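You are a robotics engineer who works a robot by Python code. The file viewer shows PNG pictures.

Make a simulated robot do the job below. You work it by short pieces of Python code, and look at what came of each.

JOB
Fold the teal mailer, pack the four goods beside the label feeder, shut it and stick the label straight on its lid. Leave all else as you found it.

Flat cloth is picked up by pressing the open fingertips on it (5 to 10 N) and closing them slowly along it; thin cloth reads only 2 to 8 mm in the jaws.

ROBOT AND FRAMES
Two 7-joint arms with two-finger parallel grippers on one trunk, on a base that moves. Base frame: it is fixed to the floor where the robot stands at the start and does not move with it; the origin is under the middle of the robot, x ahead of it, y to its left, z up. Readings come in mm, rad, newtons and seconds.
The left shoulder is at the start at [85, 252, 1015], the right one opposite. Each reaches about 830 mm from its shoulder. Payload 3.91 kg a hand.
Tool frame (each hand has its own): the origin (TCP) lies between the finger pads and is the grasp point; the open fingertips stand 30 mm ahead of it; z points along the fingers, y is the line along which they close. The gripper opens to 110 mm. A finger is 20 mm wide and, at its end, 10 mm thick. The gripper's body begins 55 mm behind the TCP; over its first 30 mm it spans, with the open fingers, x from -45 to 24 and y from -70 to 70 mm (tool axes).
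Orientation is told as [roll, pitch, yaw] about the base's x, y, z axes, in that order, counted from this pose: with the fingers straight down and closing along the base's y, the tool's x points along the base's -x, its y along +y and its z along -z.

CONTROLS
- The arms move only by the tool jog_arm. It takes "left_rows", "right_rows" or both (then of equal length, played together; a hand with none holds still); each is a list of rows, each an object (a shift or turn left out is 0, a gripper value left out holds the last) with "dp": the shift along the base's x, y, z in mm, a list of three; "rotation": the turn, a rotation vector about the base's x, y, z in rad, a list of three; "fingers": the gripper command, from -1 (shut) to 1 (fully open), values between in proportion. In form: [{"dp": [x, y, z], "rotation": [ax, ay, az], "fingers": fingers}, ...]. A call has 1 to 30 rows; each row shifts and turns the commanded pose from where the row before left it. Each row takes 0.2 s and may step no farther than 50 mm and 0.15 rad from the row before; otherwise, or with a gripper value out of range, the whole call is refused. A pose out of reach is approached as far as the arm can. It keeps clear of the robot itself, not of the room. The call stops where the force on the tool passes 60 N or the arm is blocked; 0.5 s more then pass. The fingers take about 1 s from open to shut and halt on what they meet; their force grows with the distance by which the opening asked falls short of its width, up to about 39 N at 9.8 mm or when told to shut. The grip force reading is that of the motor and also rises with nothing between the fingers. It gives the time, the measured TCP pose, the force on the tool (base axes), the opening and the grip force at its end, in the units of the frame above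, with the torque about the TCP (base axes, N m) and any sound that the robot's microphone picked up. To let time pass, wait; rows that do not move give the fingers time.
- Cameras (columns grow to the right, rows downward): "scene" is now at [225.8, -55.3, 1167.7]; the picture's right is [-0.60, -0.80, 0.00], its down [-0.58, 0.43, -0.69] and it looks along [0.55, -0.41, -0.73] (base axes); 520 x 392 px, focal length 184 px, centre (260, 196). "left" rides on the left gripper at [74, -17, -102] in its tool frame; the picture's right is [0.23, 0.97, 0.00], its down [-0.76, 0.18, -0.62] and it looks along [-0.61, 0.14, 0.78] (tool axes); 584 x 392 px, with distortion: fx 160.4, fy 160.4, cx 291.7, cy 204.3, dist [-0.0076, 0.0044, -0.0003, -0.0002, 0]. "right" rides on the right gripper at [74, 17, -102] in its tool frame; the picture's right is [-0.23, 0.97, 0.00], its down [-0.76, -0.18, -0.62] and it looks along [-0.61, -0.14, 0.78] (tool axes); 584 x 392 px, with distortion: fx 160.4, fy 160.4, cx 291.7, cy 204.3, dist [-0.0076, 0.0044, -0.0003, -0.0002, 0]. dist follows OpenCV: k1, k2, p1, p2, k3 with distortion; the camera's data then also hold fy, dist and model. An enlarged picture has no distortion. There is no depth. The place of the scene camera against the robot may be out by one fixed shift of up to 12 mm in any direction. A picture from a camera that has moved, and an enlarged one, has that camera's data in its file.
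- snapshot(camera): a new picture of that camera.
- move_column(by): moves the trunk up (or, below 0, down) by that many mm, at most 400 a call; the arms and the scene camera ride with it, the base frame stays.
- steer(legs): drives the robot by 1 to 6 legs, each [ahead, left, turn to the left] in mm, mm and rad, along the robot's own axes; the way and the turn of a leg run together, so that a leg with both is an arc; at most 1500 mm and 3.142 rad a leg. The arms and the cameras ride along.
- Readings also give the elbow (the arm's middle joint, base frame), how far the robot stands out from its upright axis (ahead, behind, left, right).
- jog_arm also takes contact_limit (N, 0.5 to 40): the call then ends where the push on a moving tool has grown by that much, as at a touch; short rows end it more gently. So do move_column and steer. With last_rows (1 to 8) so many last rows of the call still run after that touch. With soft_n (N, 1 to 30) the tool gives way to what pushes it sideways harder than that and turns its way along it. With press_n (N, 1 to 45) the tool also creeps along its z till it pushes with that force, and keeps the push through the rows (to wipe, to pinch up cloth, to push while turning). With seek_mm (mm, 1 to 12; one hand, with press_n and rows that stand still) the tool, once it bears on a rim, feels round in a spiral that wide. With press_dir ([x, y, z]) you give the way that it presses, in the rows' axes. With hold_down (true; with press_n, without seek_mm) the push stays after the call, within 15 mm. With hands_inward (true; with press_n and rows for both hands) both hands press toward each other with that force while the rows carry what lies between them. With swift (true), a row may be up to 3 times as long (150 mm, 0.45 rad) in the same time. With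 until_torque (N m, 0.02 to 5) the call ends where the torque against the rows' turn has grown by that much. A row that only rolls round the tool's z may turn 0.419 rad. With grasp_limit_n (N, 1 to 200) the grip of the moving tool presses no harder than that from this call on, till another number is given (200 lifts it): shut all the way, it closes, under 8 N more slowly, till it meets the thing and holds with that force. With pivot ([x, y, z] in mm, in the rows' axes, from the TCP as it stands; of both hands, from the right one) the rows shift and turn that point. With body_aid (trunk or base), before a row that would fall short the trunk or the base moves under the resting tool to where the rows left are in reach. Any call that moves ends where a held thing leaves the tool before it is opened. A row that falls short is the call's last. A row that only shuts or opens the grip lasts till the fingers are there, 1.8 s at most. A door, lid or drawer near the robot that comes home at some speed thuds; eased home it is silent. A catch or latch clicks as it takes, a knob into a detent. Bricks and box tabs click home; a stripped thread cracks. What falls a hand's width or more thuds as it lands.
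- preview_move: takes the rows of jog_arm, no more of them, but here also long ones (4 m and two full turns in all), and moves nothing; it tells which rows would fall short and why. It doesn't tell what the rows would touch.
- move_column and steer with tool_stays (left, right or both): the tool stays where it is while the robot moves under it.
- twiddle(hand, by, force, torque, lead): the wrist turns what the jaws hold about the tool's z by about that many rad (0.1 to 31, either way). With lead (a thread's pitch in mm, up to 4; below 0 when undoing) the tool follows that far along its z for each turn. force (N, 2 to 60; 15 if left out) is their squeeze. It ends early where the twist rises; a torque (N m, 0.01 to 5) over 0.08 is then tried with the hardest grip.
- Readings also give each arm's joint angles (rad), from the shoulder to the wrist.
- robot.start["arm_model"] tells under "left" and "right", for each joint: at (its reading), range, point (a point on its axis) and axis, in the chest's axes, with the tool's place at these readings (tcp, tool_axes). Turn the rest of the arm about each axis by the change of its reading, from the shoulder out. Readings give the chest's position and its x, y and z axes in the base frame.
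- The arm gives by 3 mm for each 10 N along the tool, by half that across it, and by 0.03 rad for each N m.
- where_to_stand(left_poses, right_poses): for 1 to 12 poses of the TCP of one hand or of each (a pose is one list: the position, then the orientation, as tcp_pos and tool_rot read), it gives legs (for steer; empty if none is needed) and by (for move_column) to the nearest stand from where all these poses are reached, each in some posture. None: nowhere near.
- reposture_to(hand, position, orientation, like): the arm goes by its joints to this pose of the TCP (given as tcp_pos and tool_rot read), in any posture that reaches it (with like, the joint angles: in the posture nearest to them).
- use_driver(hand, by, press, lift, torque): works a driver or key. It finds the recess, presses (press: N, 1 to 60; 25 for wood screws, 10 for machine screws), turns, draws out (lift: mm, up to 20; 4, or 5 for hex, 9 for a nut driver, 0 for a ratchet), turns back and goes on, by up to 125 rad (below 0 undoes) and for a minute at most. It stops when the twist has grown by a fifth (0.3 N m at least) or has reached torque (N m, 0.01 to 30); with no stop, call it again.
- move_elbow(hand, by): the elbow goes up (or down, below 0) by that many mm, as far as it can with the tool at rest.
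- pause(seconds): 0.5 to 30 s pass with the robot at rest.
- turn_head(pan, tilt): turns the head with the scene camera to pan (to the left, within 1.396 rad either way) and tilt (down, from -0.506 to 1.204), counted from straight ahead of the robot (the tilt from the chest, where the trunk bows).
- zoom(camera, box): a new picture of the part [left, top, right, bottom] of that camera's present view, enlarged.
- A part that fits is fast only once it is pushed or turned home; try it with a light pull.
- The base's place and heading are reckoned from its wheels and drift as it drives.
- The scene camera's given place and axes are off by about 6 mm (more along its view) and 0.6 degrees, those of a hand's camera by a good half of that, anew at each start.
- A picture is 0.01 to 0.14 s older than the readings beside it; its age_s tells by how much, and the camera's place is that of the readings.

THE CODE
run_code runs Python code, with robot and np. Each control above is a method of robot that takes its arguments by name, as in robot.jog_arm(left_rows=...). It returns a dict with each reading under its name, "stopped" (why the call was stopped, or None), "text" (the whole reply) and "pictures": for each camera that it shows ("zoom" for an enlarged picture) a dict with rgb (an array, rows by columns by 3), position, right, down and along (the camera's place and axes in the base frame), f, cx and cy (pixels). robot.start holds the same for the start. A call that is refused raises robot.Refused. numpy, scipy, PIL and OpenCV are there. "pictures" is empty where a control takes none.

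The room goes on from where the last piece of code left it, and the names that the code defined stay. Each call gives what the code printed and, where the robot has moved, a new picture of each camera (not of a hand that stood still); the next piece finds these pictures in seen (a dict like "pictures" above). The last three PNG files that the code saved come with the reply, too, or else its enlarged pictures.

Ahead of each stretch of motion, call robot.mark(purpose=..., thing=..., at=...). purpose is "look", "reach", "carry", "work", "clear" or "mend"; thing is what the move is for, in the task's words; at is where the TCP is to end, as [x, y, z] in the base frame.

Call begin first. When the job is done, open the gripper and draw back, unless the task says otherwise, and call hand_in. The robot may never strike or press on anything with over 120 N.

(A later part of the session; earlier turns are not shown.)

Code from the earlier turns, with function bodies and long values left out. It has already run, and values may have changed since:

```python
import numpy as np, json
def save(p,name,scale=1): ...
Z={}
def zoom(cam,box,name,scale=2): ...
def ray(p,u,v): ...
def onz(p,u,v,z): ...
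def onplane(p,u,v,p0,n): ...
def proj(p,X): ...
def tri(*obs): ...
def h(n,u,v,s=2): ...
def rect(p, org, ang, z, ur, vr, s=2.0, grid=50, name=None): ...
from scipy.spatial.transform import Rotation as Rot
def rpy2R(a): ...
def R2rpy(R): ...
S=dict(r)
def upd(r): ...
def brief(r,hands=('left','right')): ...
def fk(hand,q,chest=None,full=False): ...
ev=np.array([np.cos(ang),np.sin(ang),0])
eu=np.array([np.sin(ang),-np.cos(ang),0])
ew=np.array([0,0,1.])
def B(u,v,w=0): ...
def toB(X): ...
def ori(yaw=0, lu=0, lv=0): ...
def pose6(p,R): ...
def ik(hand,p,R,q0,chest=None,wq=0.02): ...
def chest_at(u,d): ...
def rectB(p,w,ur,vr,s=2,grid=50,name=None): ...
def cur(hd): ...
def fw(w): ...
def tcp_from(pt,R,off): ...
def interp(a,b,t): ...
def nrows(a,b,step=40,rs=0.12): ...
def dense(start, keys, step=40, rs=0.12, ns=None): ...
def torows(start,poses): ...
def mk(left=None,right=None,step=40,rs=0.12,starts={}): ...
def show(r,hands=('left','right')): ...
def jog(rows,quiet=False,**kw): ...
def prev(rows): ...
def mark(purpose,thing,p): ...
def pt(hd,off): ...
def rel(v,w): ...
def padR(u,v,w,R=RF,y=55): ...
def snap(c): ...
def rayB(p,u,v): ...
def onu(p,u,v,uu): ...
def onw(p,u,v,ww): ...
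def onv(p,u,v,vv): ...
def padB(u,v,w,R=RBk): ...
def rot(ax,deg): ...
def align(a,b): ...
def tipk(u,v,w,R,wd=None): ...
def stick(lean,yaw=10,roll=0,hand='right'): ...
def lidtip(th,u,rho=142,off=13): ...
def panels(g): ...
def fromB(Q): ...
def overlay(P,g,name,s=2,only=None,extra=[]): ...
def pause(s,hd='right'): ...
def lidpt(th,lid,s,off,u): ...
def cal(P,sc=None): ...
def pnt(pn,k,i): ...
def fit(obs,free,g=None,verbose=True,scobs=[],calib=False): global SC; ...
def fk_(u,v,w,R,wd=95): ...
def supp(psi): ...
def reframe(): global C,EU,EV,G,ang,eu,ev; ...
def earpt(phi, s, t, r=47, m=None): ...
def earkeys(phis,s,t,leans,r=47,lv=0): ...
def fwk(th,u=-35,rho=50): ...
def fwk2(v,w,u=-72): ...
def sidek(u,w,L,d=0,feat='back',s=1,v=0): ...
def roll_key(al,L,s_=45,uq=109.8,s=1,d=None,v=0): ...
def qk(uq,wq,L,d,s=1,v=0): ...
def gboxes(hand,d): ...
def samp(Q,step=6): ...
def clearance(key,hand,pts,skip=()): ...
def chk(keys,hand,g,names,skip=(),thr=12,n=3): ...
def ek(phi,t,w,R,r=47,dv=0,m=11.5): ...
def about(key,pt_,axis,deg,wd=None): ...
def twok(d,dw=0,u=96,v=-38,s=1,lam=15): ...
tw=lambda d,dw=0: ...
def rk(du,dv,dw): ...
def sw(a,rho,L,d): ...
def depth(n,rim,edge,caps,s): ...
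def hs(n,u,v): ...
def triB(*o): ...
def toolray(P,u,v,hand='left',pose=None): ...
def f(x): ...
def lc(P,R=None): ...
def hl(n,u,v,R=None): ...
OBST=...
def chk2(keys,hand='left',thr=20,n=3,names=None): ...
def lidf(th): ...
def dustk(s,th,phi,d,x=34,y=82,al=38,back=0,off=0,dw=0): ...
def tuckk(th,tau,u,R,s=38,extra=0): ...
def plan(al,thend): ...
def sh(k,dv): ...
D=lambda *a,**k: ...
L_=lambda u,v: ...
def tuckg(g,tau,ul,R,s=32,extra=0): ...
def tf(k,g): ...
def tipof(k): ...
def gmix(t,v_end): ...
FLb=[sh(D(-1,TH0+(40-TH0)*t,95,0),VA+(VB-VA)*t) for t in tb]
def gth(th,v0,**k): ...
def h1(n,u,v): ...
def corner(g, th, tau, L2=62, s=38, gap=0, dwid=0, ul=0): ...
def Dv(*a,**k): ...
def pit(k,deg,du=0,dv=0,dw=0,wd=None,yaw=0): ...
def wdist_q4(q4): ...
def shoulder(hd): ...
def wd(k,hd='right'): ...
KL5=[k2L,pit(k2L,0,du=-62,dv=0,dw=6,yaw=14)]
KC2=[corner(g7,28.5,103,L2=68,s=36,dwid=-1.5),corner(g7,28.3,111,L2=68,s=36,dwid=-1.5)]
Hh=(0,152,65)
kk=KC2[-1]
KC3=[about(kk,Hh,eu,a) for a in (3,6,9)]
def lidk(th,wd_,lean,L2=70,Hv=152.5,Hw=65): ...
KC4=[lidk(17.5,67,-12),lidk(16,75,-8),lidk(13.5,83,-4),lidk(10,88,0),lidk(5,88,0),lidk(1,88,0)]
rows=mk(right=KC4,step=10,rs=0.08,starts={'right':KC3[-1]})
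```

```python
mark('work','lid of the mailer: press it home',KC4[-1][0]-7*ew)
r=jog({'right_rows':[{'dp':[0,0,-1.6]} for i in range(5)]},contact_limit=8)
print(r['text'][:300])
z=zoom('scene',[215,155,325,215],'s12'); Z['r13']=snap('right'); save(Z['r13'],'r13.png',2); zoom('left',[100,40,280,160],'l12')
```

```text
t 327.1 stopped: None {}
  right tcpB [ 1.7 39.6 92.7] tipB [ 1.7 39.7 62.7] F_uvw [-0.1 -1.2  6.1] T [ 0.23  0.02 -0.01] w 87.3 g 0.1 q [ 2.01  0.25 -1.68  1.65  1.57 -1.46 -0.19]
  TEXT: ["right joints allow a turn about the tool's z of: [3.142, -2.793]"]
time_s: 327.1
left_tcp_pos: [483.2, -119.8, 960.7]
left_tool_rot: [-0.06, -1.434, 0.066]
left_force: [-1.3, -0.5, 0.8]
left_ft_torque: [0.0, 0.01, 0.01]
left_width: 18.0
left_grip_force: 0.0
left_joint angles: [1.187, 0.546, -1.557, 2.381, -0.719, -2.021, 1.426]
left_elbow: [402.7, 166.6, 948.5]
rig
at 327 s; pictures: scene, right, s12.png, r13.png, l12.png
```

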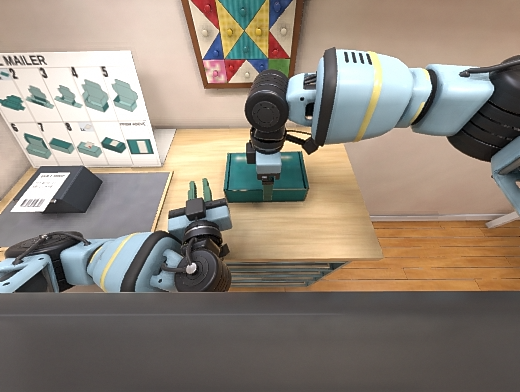

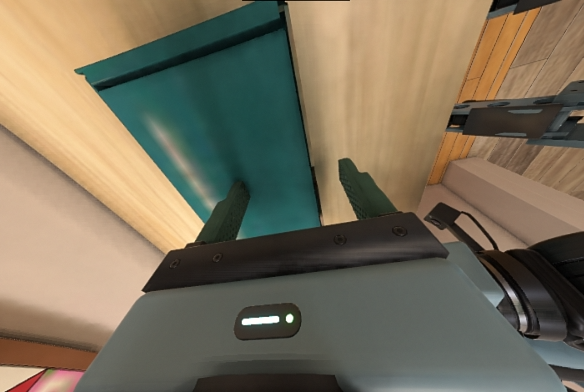

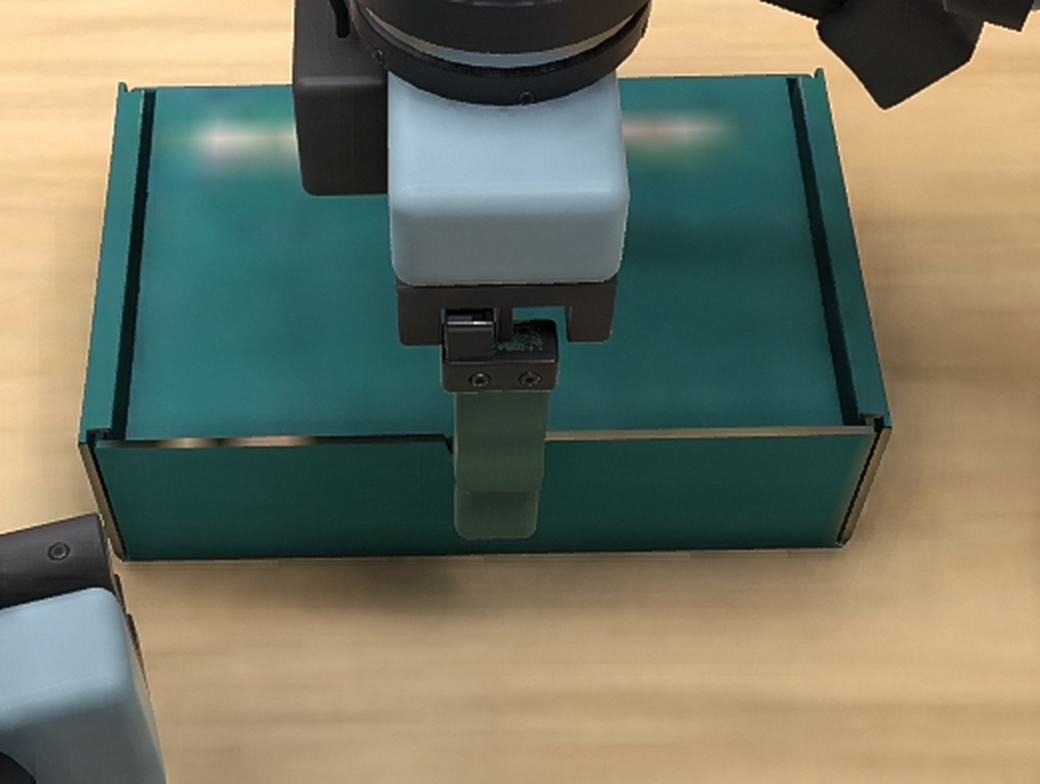

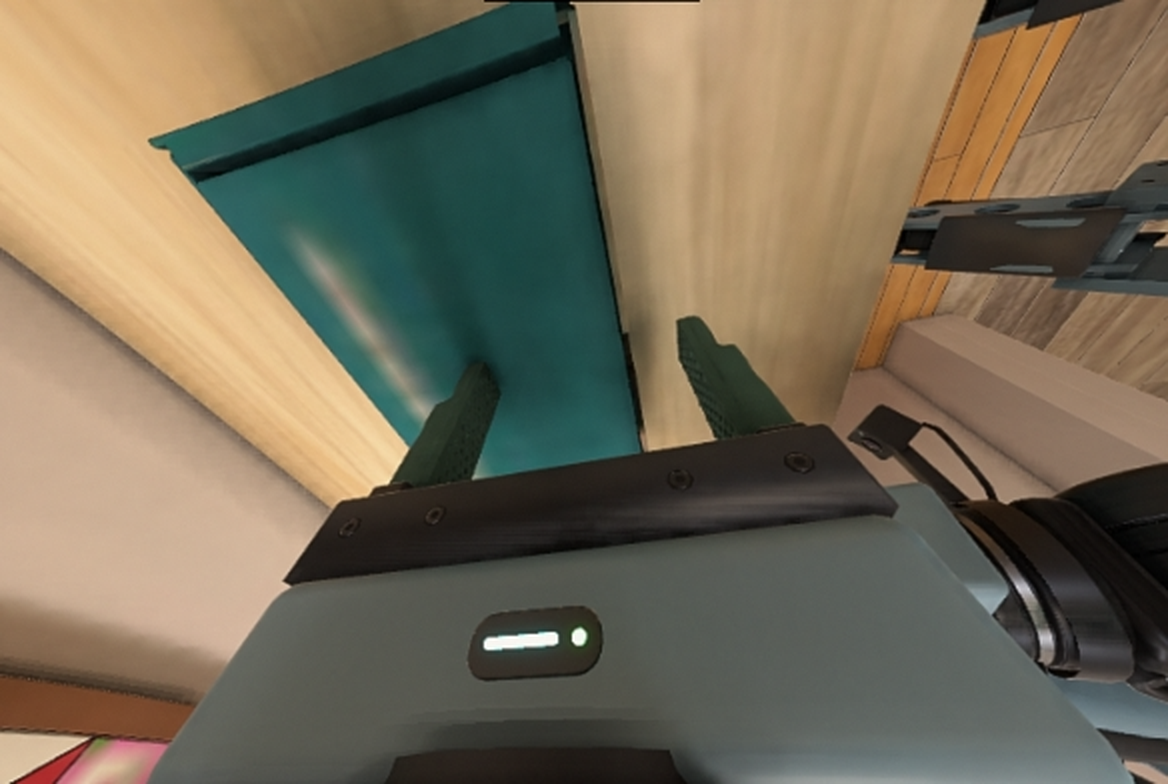

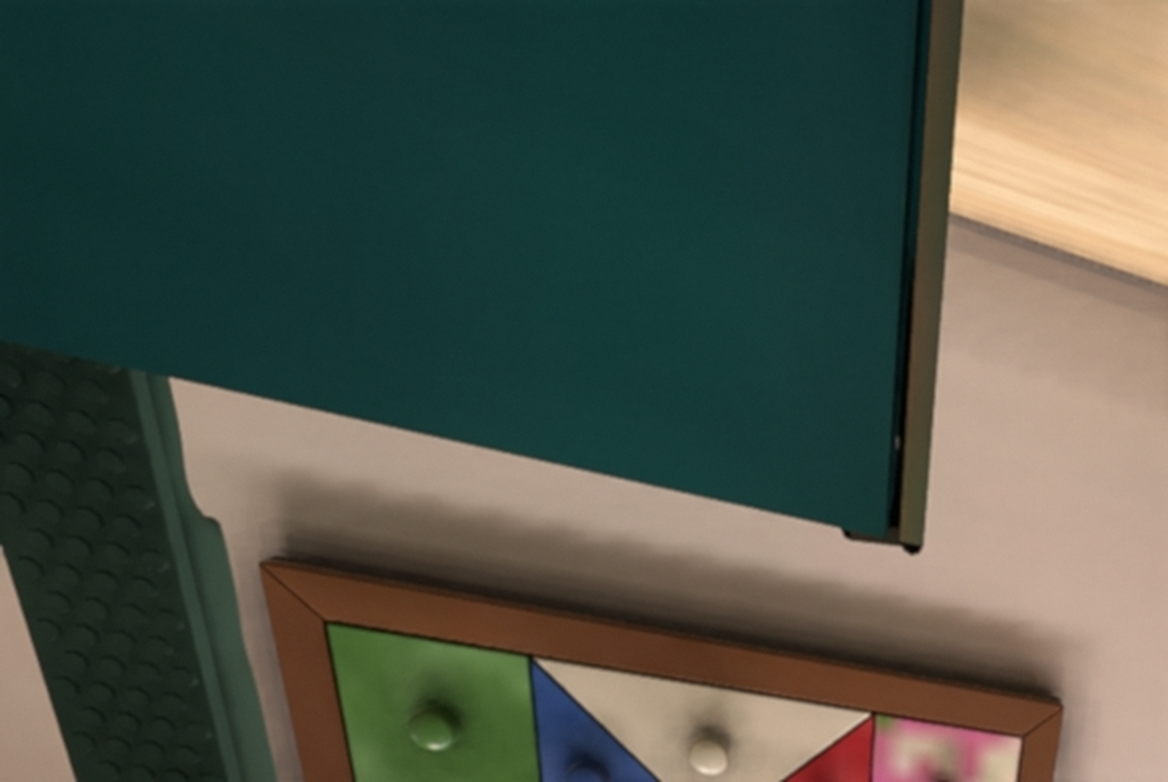

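```python
print(OBST if not isinstance(OBST,dict) else {k:(np.min(v,0).round(),np.max(v,0).round()) for k,v in OBST.items()})
print(toB(np.array(S['left_elbow'])).round(), toB(Z['s12']['position']).round())
zoom('scene',[0,150,130,255],'s13'); zoom('left',[420,110,584,240],'l13')
# hand body width from the earlier scene zoom
kL=FLb[-1]
for px in [(432,612),(420,497),(417,461),(149,488),(160,632)]:
    o,d=ray(*hs('s4',*px)); R=kL[1]; 
    for xx in (-45,-25):
        t=(xx-(o-kL[0])@R[:,0])/(d@R[:,0]); print(px,xx,((o+t*d-kL[0])@R).round(1),end='; ')
    print()
```

```text
{'label': (array([-592,  -48,   83]), array([-516,   70,   83])), 'feedtop': (array([-614,  -22,   83]), array([-494,   97,   83])), 'feedL': (array([-614,  -11,    6]), array([-614,   97,   83])), 'feedF': (array([-614,  -11,    6]), array([-494,  -11,   83])), 'wall': (array([-776, -300,    0]), array([-776,  200,  420]))}
[-410. -163.   98.] [ -11. -250.  459.]
(432, 612) -45 [ -45.   -61.7 -145.7]; (432, 612) -25 [ -25.   -59.6 -132.2]; 
(420, 497) -45 [-45.  -58.8 -94.9]; (420, 497) -25 [-25.  -56.5 -77.5]; 
(417, 461) -45 [-45.  -58.  -76.8]; (417, 461) -25 [-25.  -55.6 -58.1]; 
(149, 488) -45 [-45.   45.4 -76.3]; (149, 488) -25 [-25.   55.5 -57.5]; 
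(160, 632) -45 [ -45.    30.6 -143. ]; (160, 632) -25 [ -25.    39.6 -129.3];
at 327 s; pictures: s13.png, l13.png
```

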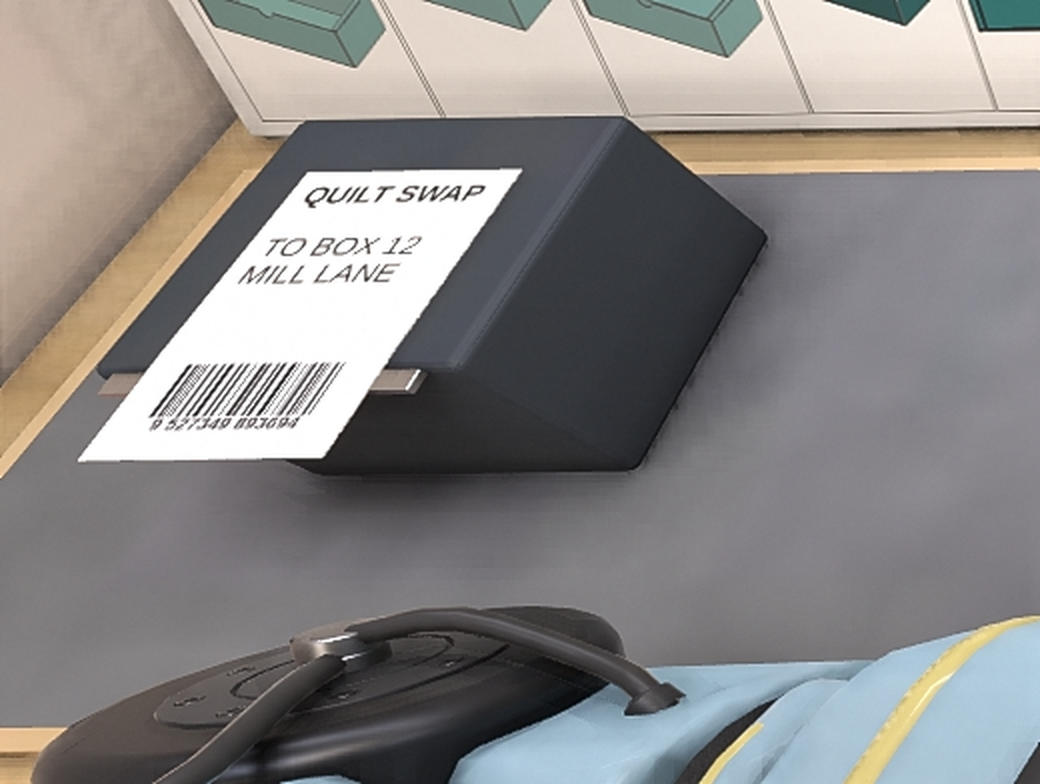

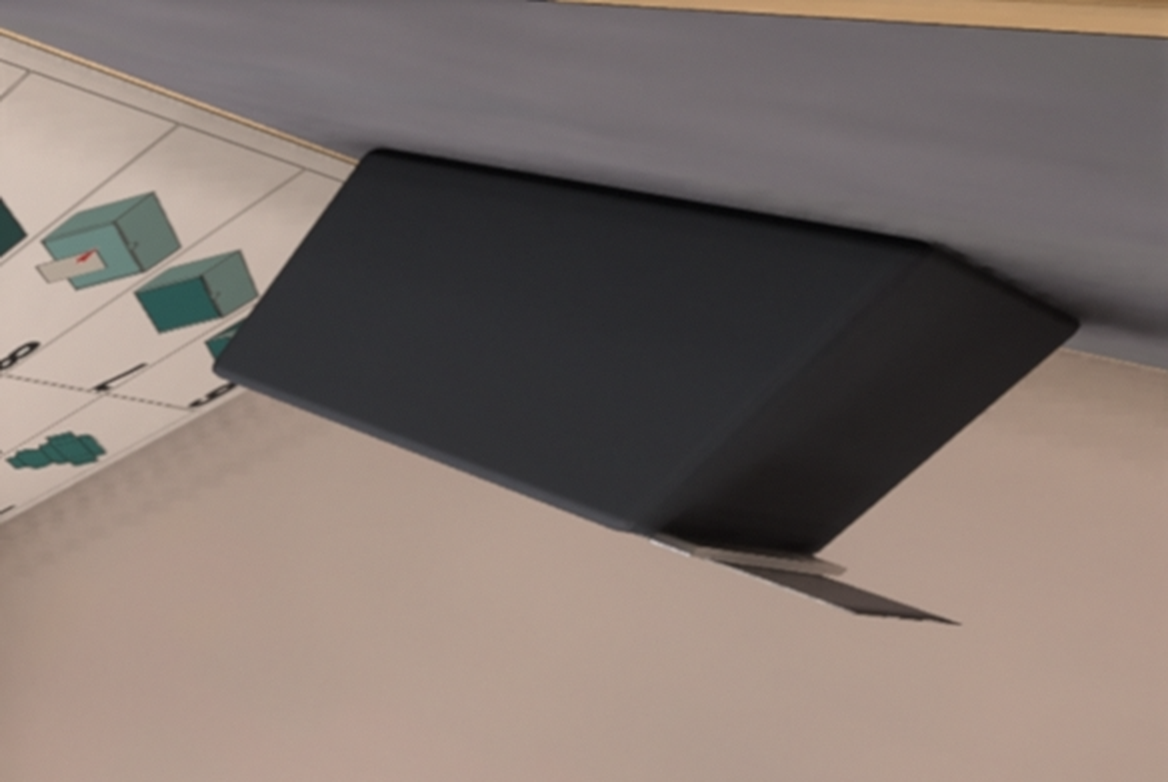

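```python
Rl=cur('left')[1]
print(triB(hs('s13',326,458),hl('l13',855,613,Rl)),triB(hs('s13',78,462),hl('l13',962,624,Rl)),triB(hs('s13',415,393),hl('l13',693,557,Rl)))
for p in [(326,458),(78,462),(522,169),(305,172)]: print(onw(*hs('s13',*p),79.5))
zoom('scene',[70,110,165,170],'s14')
```

```text
(array([-520.3,  -42.2,   82.6]), [2.5, 2.5]) (array([-598.5,  -42. ,   83.1]), [2.8, 2.8]) (array([-505.7,  -19.2,   82.6]), [2.4, 2.4])
[-524.3  -43.2   79.5]
[-603.5  -43.1   79.5]
[-526.1   73.6   79.5]
[-605.6   74.3   79.5]
at 327 s; pictures: s14.png
```

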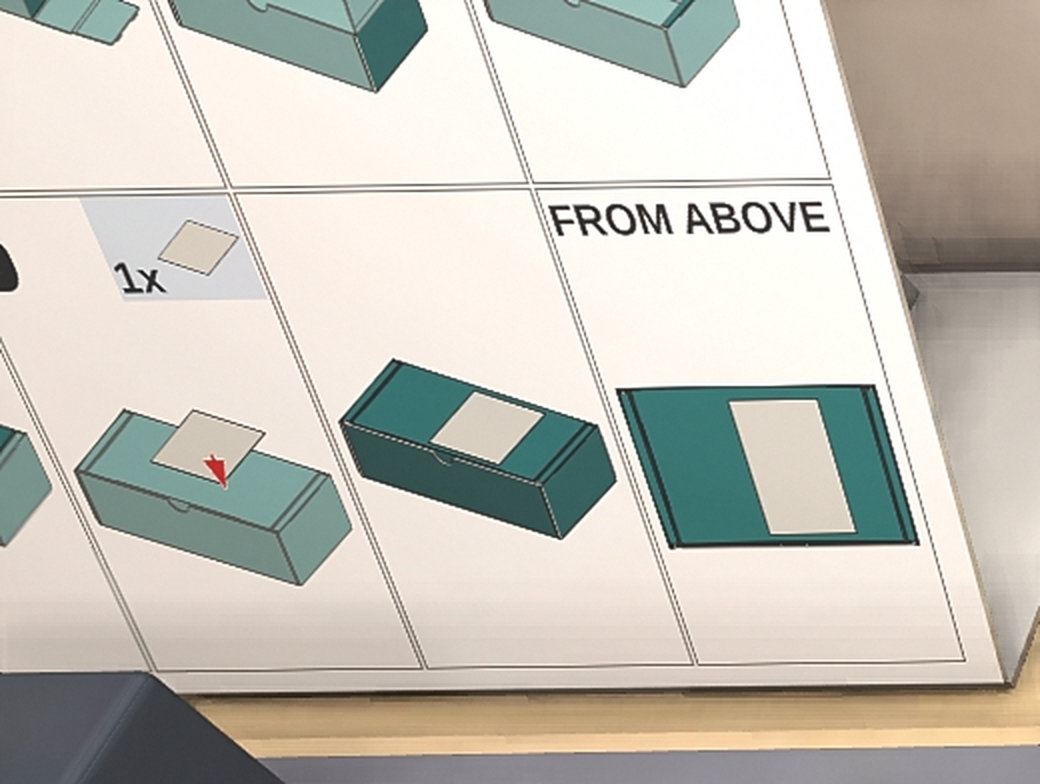

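```python
def Rlab(roll=90,pitch=0,yaw=0):
    R0_=np.c_[-ew,np.cross(ev,-ew),ev]
    return rot(ew,yaw)@rot(eu,-pitch)@rot(ev,-roll)@R0_
print((Rlab().T@np.c_[eu,ev,ew]).round(2))
print(np.degrees(Rot.from_matrix(KL5[-1][1]@Rlab(0,8,14).T).as_rotvec()).round(1))
KL6=[tipk(-270,40,118,Rlab(28,4,16),20),tipk(-385,15,112,Rlab(58,2,14),24),tipk(-480,-52,96,Rlab(82,0,7),28),tipk(-557,-72,81,Rlab(90,0,0),30)]
print([wd(k,'left') for k in KL6]); chk2([KL5[-1]]+KL6,thr=30)
kRh=(KC4[-1][0]-8*ew,KC4[-1][1],88)
Rw=ori(90,0,0)
KR6=[tipk(15,48,92,KC4[-1][1],70),tipk(50,70,120,Rw,40),tipk(75,90,132,Rw,10),tipk(85,100,135,Rw,0)]
rows=mk(left=KL6,right=KR6,step=42,rs=0.14,starts={'left':KL5[-1],'right':kRh}); prev(rows)
```

```text
[[ 1. -0.  0.]
 [-0.  0. -1.]
 [-0.  1. -0.]]
[ 0.  0. -0.]
[275, 269, 305, 382]
3 [-480.  -52.   96.] {'label': (24.6, 'f+')}
4 [-557.  -72.   81.] {'label': (13.0, 'f+')}
{'left_rows': 15, 'right_rows': 15} every row is in reach
at 327 s; pictures: scene
```

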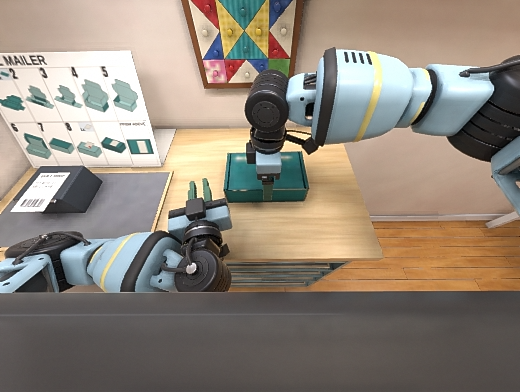

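```python
def fk(hd,q):
    m=robot.start['arm_model'][hd]; P=np.array(m['point'],float); A=np.array(m['axis'],float); t=np.array(m['tcp'],float); Rt_=np.array(m['tool_axes'],float).T
    P=P.copy();A=A.copy()
    for i in range(7):
        Q=Rot.from_rotvec(A[i]/np.linalg.norm(A[i])*(q[i]-m['at'][i])).as_matrix()
        P[i+1:]=P[i]+(P[i+1:]-P[i])@Q.T; A[i+1:]=A[i+1:]@Q.T; t=P[i]+Q@(t-P[i]); Rt_=Q@Rt_
    c=np.array(S['chest position']); Ax=np.array(S['chest axes'])
    return c+P@Ax,A@Ax,c+t@Ax,Ax.T@Rt_
def simik(hd,keys,q0,n=6):
    q=np.array(q0,float); rg=np.array(robot.start['arm_model'][hd]['range'])
    for a,b in zip(keys[:-1],keys[1:]):
        for t in np.arange(1,n+1)/n:
            p,R=interp(a,b,t)
            for it in range(30):
                P,A,tc,Rc=fk(hd,q); e=np.r_[(p-tc)/300,Rot.from_matrix(R@Rc.T).as_rotvec()]
                J=np.r_[np.cross(A,tc-P).T/300,A.T]
                dq=J.T@np.linalg.solve(J@J.T+1e-4*np.eye(6),e); q=np.clip(q+dq,rg[:,0]-0.02,rg[:,1]+0.02)
        print(tipof(b),'elbow',toB(P[3]).round(),'q',q.round(2),'err',np.abs(e).max().round(3))
    return q
P_,A_,t_,R_=fk('left',S['left_joint angles']); print(toB(P_[3]).round(),toB(t_).round(),toB(cur('left')[0]).round())
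qq=simik('left',[KL5[-1]]+KL6,S['left_joint angles'])
```

```text
[-410. -163.   97.] [-152.  -16.  110.] [-152.  -16.  110.]
[-270.   40.  118.] elbow [-513. -228.  142.] q [ 1.09  0.93 -1.38  2.45 -0.69 -1.74  2.03] err 0.0
[-385.   15.  112.] elbow [-587. -322.  241.] q [ 0.92  1.4  -1.32  2.47 -0.78 -1.43  2.92] err 0.0
[-480.  -52.   96.] elbow [-455. -572.  125.] q [ 2.65  2.59 -2.59  2.34 -0.87 -0.16  3.02] err 0.041
[-557.  -72.   81.] elbow [-459. -578.  135.] q [ 2.62  2.59 -2.4   2.06 -0.28  0.28  2.73] err 0.007
at 327 s; pictures: none, as the robot has not moved
```

```python
KL6=[tipk(-270,40,118,Rlab(-28,4,16),20),tipk(-385,15,112,Rlab(-58,2,14),24),tipk(-480,-56,96,Rlab(-82,0,7),28),tipk(-557,-74,81,Rlab(-90,0,0),30)]
print([wd(k,'left') for k in KL6]); chk2([KL5[-1]]+KL6,thr=30)
qq=simik('left',[KL5[-1]]+KL6,S['left_joint angles'])
KL7=[tipk(-557,-28,81,Rlab(-90,0,0),0),tipk(-550,-35,110,Rlab(-90,0,0),0),tipk(-400,25,125,Rlab(-90,0,0),0),tipk(-264,45,125,Rlab(-90,3,0),0),tipk(-120,45,115,Rlab(-90,7,0),0),tipk(20,44,82,Rlab(-90,10,0),0),tipk(20,0,90,Rlab(-90,10,0),0)]
print([wd(k,'left') for k in KL7])
qq=simik('left',[KL6[-1]]+KL7,qq)
rows=mk(left=KL6,right=KR6,step=42,rs=0.14,starts={'left':KL5[-1],'right':kRh}); prev(rows)
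```

```text
[275, 269, 304, 381]
3 [-480.  -56.   96.] {'label': (29.6, 'f-')}
4 [-557.  -74.   81.] {'label': (16.7, 'f-')}
[-270.   40.  118.] elbow [-514. -198.  175.] q [ 1.33  0.94 -1.64  2.45 -0.63 -1.83  1.18] err 0.0
[-385.   15.  112.] elbow [-587. -304.  258.] q [ 1.37  1.4  -1.8   2.47 -0.77 -1.49  0.95] err 0.0
[-480.  -56.   96.] elbow [-596. -408.  335.] q [ 1.25  1.79 -1.93  2.35 -1.24 -1.22  1.03] err 0.0
[-557.  -74.   81.] elbow [-591. -428.  357.] q [ 1.2   1.87 -1.92  2.06 -1.57 -1.12  1.34] err 0.0
[393, 369, 292, 265, 299, 397, 373]
[-557.  -28.   81.] elbow [-595. -411.  340.] q [ 1.25  1.81 -1.85  2.01 -1.49 -1.02  1.31] err 0.0
[-550.  -35.  110.] elbow [-590. -432.  360.] q [ 1.26  1.89 -1.81  2.11 -1.48 -0.97  1.29] err 0.0
[-400.   25.  125.] elbow [-598. -357.  298.] q [ 1.33  1.6  -1.73  2.39 -0.98 -1.07  0.62] err 0.0
[-264.   45.  125.] elbow [-555. -240.  215.] q [ 1.37  1.15 -1.68  2.48 -0.68 -1.42  0.19] err 0.0
[-120.   45.  115.] elbow [-427. -138.  138.] q [ 1.36  0.6  -1.64  2.36 -0.56 -1.77 -0.05] err 0.0
[20. 44. 82.] elbow [-283. -115.  100.] q [ 1.31  0.15 -1.64  2.   -0.54 -1.85 -0.08] err 0.0
[20. -0. 90.] elbow [-272. -122.   92.] q [ 1.28  0.12 -1.69  2.09 -0.6  -1.98 -0.13] err 0.0
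{'left_rows': 15, 'right_rows': 15} every row is in reach
at 327 s; pictures: scene
```

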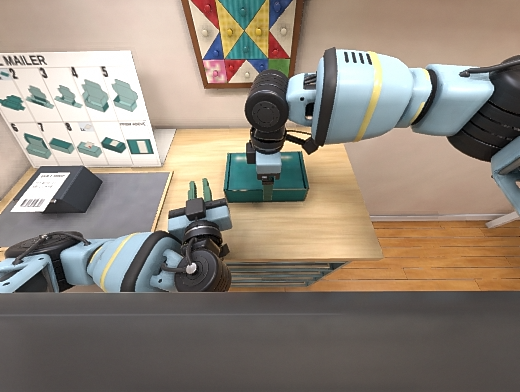

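```python
mark('reach','label on the feeder',tipk(-557,-28,81,Rlab(-90))[0])
r=jog(rows); print(toB(np.array(S['left_elbow'])).round())
zoom('scene',[215,145,325,215],'s15'); zoom('left',[200,90,400,240],'l15'); zoom('scene',[0,150,130,255],'s16')
```

```text
t 330.6 stopped: None {}
  left tcpB [-559.1 -105.1   82. ] tipB [-559.1  -75.1   82.1] F_uvw [-0.1 -0.5  0. ] T [-0.01  0.01  0.01] w 30.2 g 0.1 q [ 0.8   1.85 -1.63  2.05 -1.51 -1.25  1.36]
  right tcpB [ 86.6 100.3 164.5] tipB [ 86.5 100.3 134.5] F_uvw [-0.  -0.8  1.2] T [0.01 0.   0.04] w 0.0 g 29.2 q [ 2.1   0.41 -1.61  1.53  1.68 -1.58 -0.47]
  TEXT: ["left joints allow a turn about the tool's z of: [4.363, -1.571]", "right joints allow a turn about the tool's z of: [3.491, -2.443]"]
[-593. -394.  371.]
at 331 s; pictures: scene, right, left, s15.png, l15.png, s16.png
```

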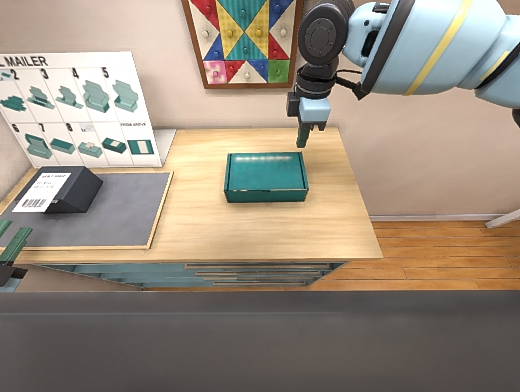

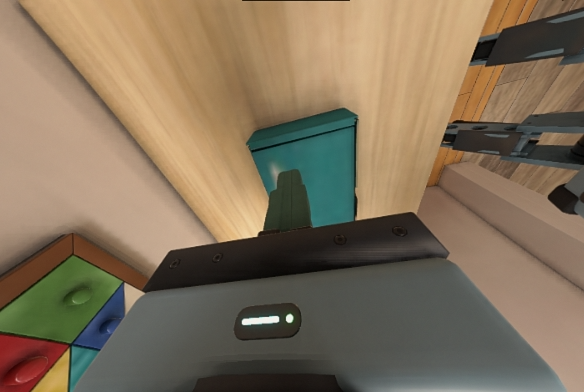

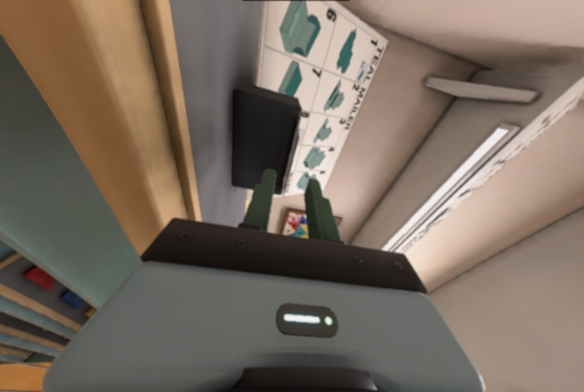

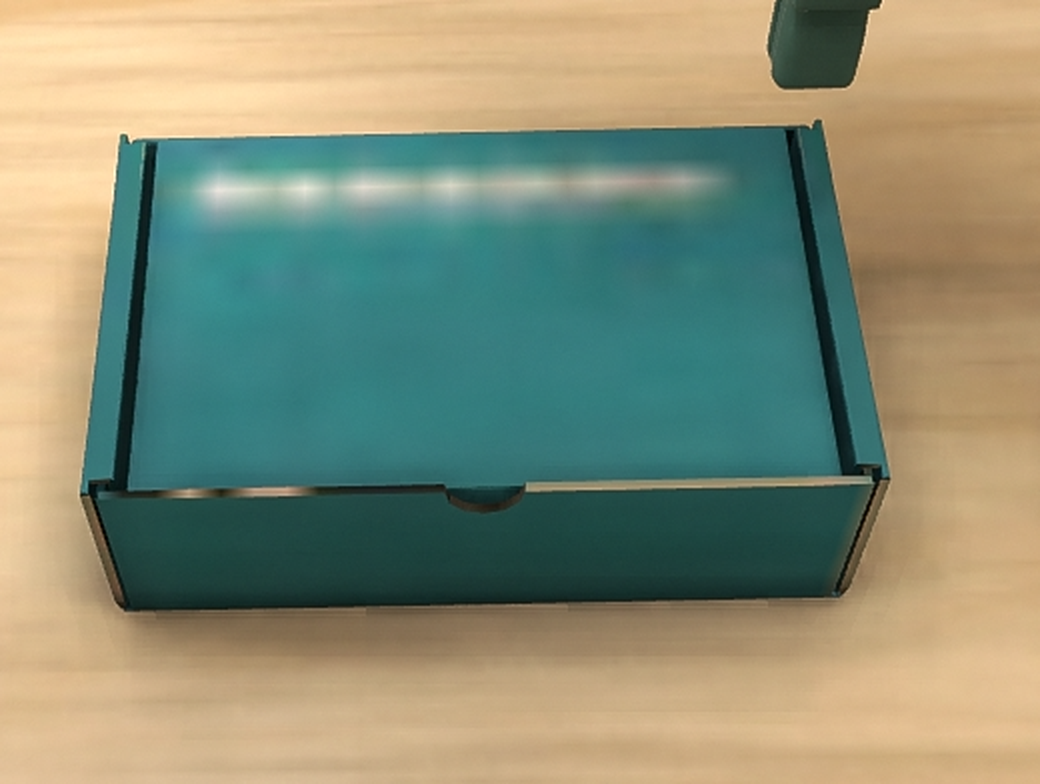

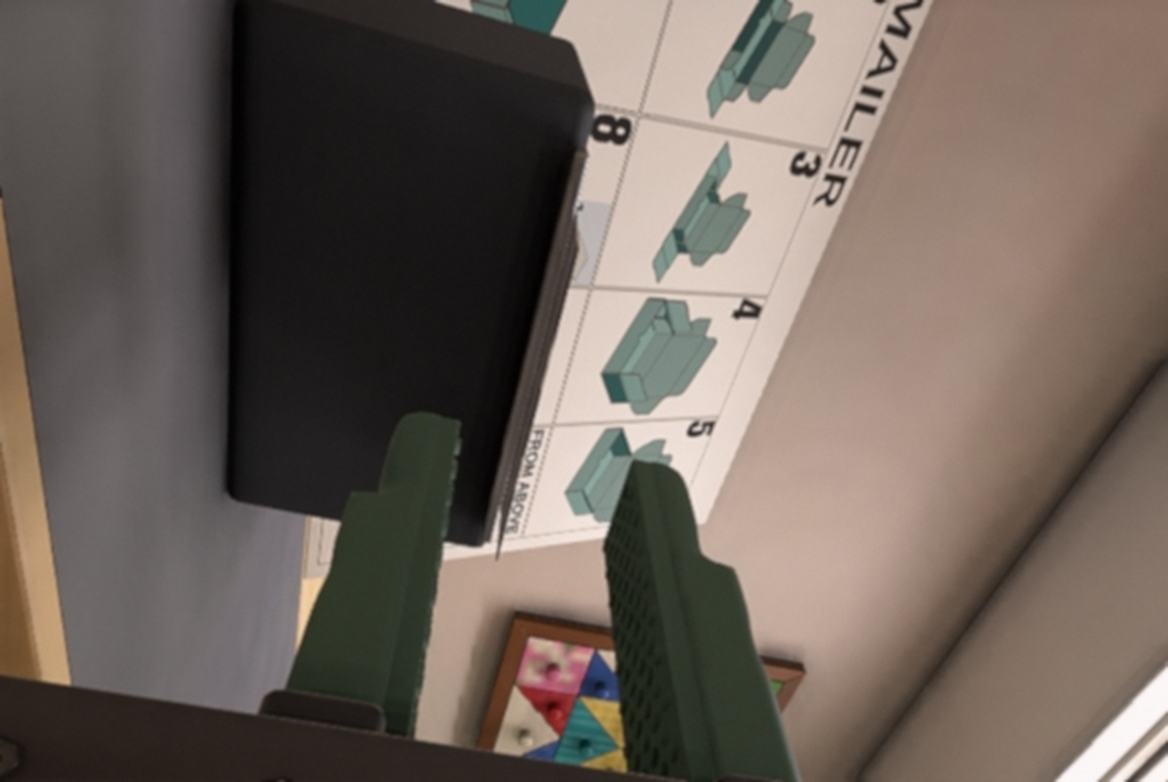

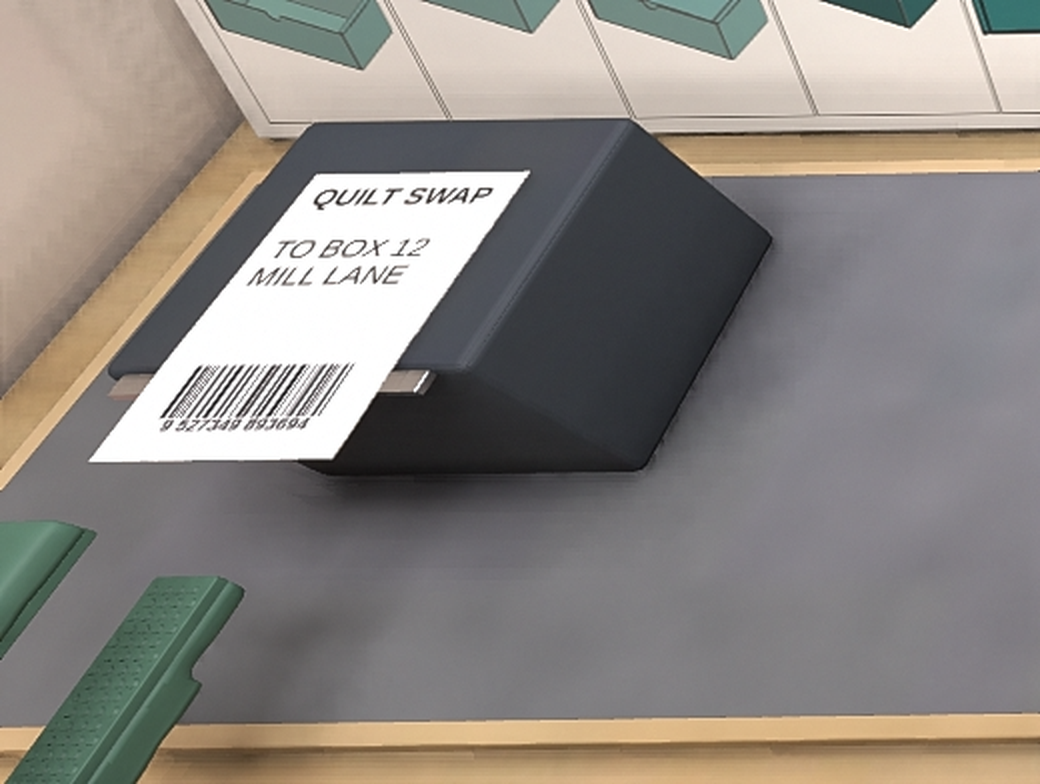

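```python
Rl=cur('left')[1]
zoom('left',[270,110,330,205],'l16')
print('tip inner corners',pt('left',[10,-15.1,30]),pt('left',[-10,-15.1,30]),pt('left',[10,15.1,30]),pt('left',[-10,15.1,30]))
P=cal(Z['s16'])
for off in ([10,-15.1,30],[-10,-15.1,30],[10,15.1,30],[-10,15.1,30]):
    p,R=cur('left'); print(off,((proj(P,(p+R@np.array(off))[None])+0.5)*2-0.5).round(0), ((proj(lc(Z['l15'],Rl),(p+R@np.array(off))[None])+0.5)*2-0.5).round(0))
print(triB(hs('s16',334,459),hl('l15',498,560,Rl)),triB(hs('s16',89,462),hl('l15',577,213,Rl)),triB(hs('s16',110,393),hl('l15',585,150,Rl)))
```

```text
tip inner corners [-569.   -75.1   66.9] [-549.   -75.1   67. ] [-569.2  -75.1   97.1] [-549.2  -75.2   97.2]
[10, -15.1, 30] [[172. 571.]] [[472. 426.]]
[-10, -15.1, 30] [[234. 570.]] [[453. 520.]]
[10, 15.1, 30] [[ 56. 531.]] [[638. 461.]]
[-10, 15.1, 30] [[123. 530.]] [[607. 550.]]
(array([-520.7,  -44.9,   81.2]), [1.0, 1.0]) (array([-600.3,  -43.6,   80. ]), [1.4, 1.4]) (array([-607.2,  -19.8,   81.7]), [2.3, 2.3])
at 331 s; pictures: l16.png
```

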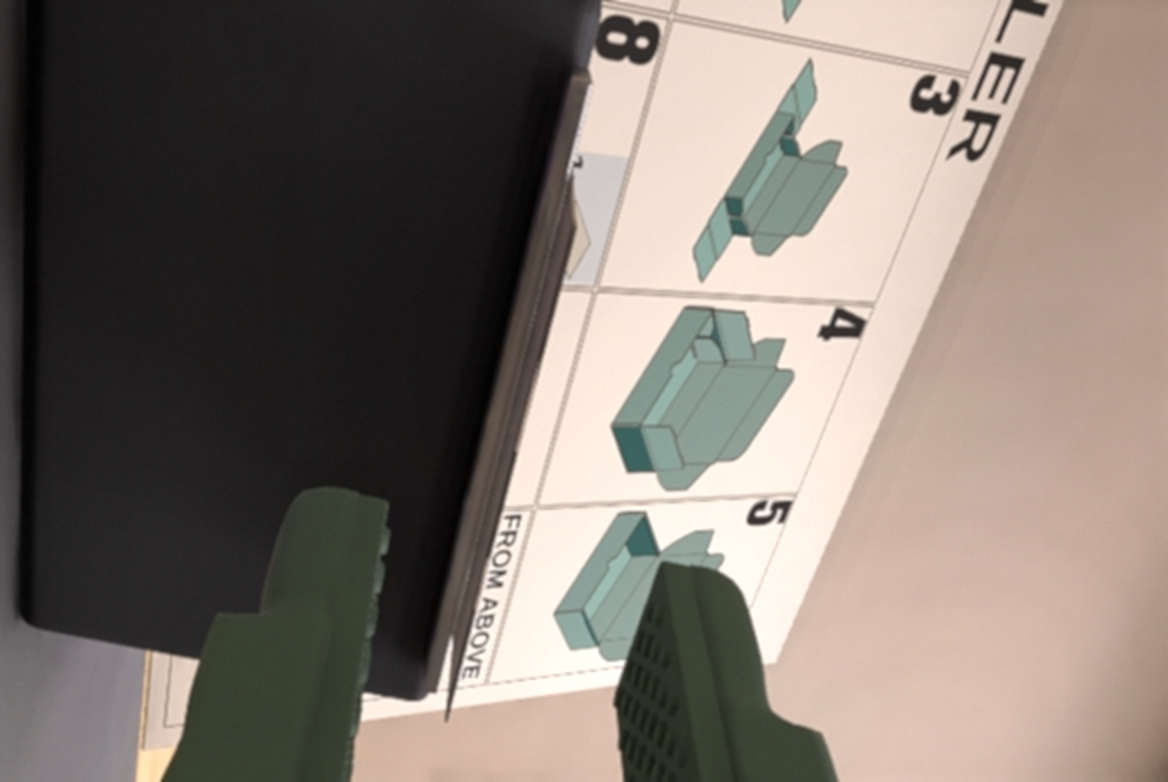

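```python
kl1=tipk(-554,-26,79.8,Rlab(-90,0,0),18)
r=jog(mk(left=[kl1],step=25,starts={'left':KL6[-1]}))
zoom('left',[260,130,330,230],'l17'); zoom('scene',[0,160,90,230],'s17')
```

```text
t 331.4 stopped: None {}
  left tcpB [-556.2  -56.7   78.8] tipB [-556.2  -26.7   78.9] F_uvw [-0.5 -0.   0.5] T [-0.02 -0.   -0.01] w 18.2 g 0.0 q [ 0.84  1.78 -1.52  2.   -1.44 -1.12  1.33]
  TEXT: ["left joints allow a turn about the tool's z of: [4.189, -1.571]"]
at 331 s; pictures: scene, left, l17.png, s17.png
```

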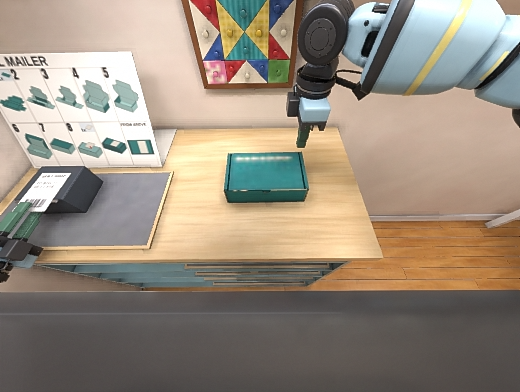

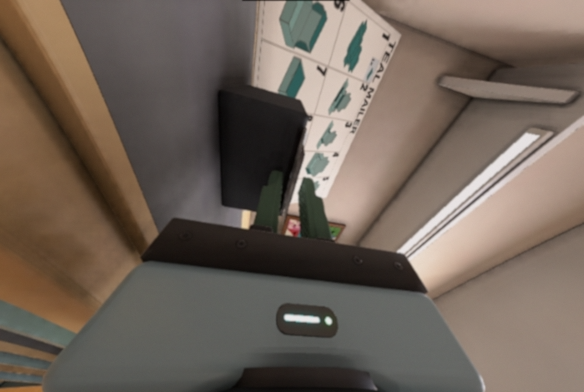

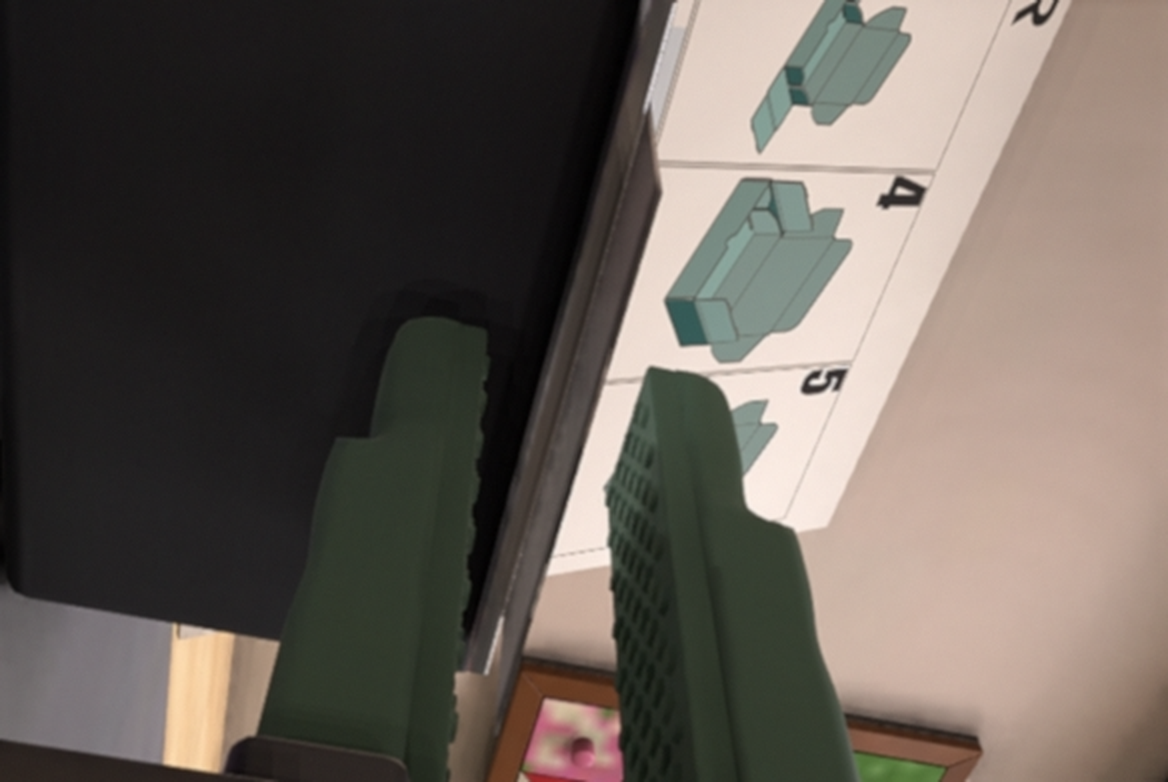

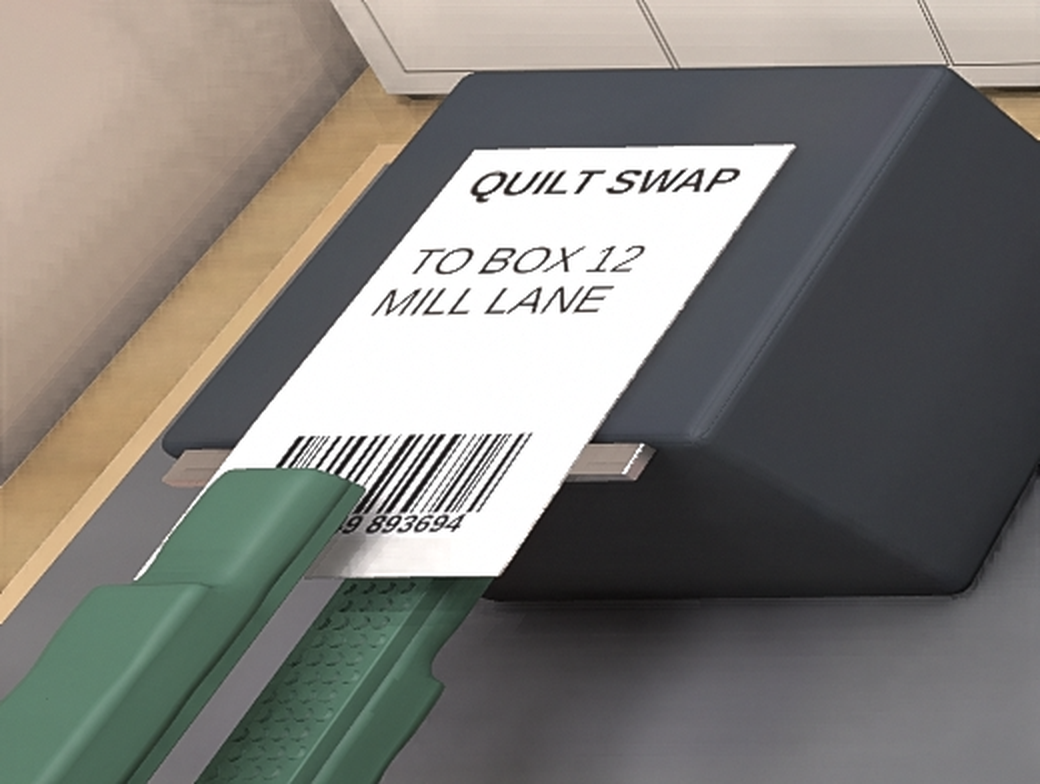

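```python
p,R=cur('left')
for px in [(661,190),(580,465),(493,745)]:
    o,d=ray(*hl('l17',*px,R)); t=(14-(o-p)@R[:,2])/(d@R[:,2]); print(((o+t*d-p)@R).round(1))
for px in [(487,330),(650,368)]:
    o,d=ray(*hl('l17',*px,R)); t=(30-(o-p)@R[:,2])/(d@R[:,2]); print('tip',((o+t*d-p)@R).round(1))
```

```text
[38.6  1.9 14. ]
[ 7.2  1.9 14. ]
[-37.6   1.1  14. ]
tip [ 12.5 -10.2  30. ]
tip [12.1  9.3 30. ]
at 331 s; pictures: none, as the robot has not moved
```

```python
kl2=tipk(-554,-26,81.8,Rlab(-90,0,0),0)
r=jog({'left_rows':[{'dp':[0,0,2.0],'fingers':-1},{'fingers':-1}]})
zoom('scene',[0,160,90,230],'s18')
kl3=tipk(-554,-48,100,Rlab(-90,0,0),0)
mark('work','label: draw it off the feeder',kl3[0])
if r['left_grip_force']>20:
    r=jog(mk(left=[kl3],step=10,starts={'left':kl2}),contact_limit=8)
zoom('scene',[0,160,90,230],'s19'); zoom('left',[240,90,360,230],'l19')
```

```text
t 331.8 stopped: None {}
  left tcpB [-557.   -56.9   81.5] tipB [-556.9  -26.9   81.7] F_uvw [0.  0.3 1.9] T [0.07 0.1  0.11] w 0.1 g 38.4 q [ 0.84  1.79 -1.52  2.01 -1.44 -1.12  1.33]
  TEXT: ["left joints allow a turn about the tool's z of: [4.189, -1.571]"]
t 333.4 stopped: None {}
  left tcpB [-555.9  -79.1  100.6] tipB [-555.9  -49.1  100.7] F_uvw [0.4 0.5 0.6] T [-0.01 -0.02  0.  ] w 0.0 g 37.8 q [ 0.82  1.87 -1.54  2.08 -1.46 -1.16  1.34]
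  TEXT: ["left joints allow a turn about the tool's z of: [4.363, -1.571]"]
at 333 s; pictures: scene, left, s18.png, s19.png, l19.png
```

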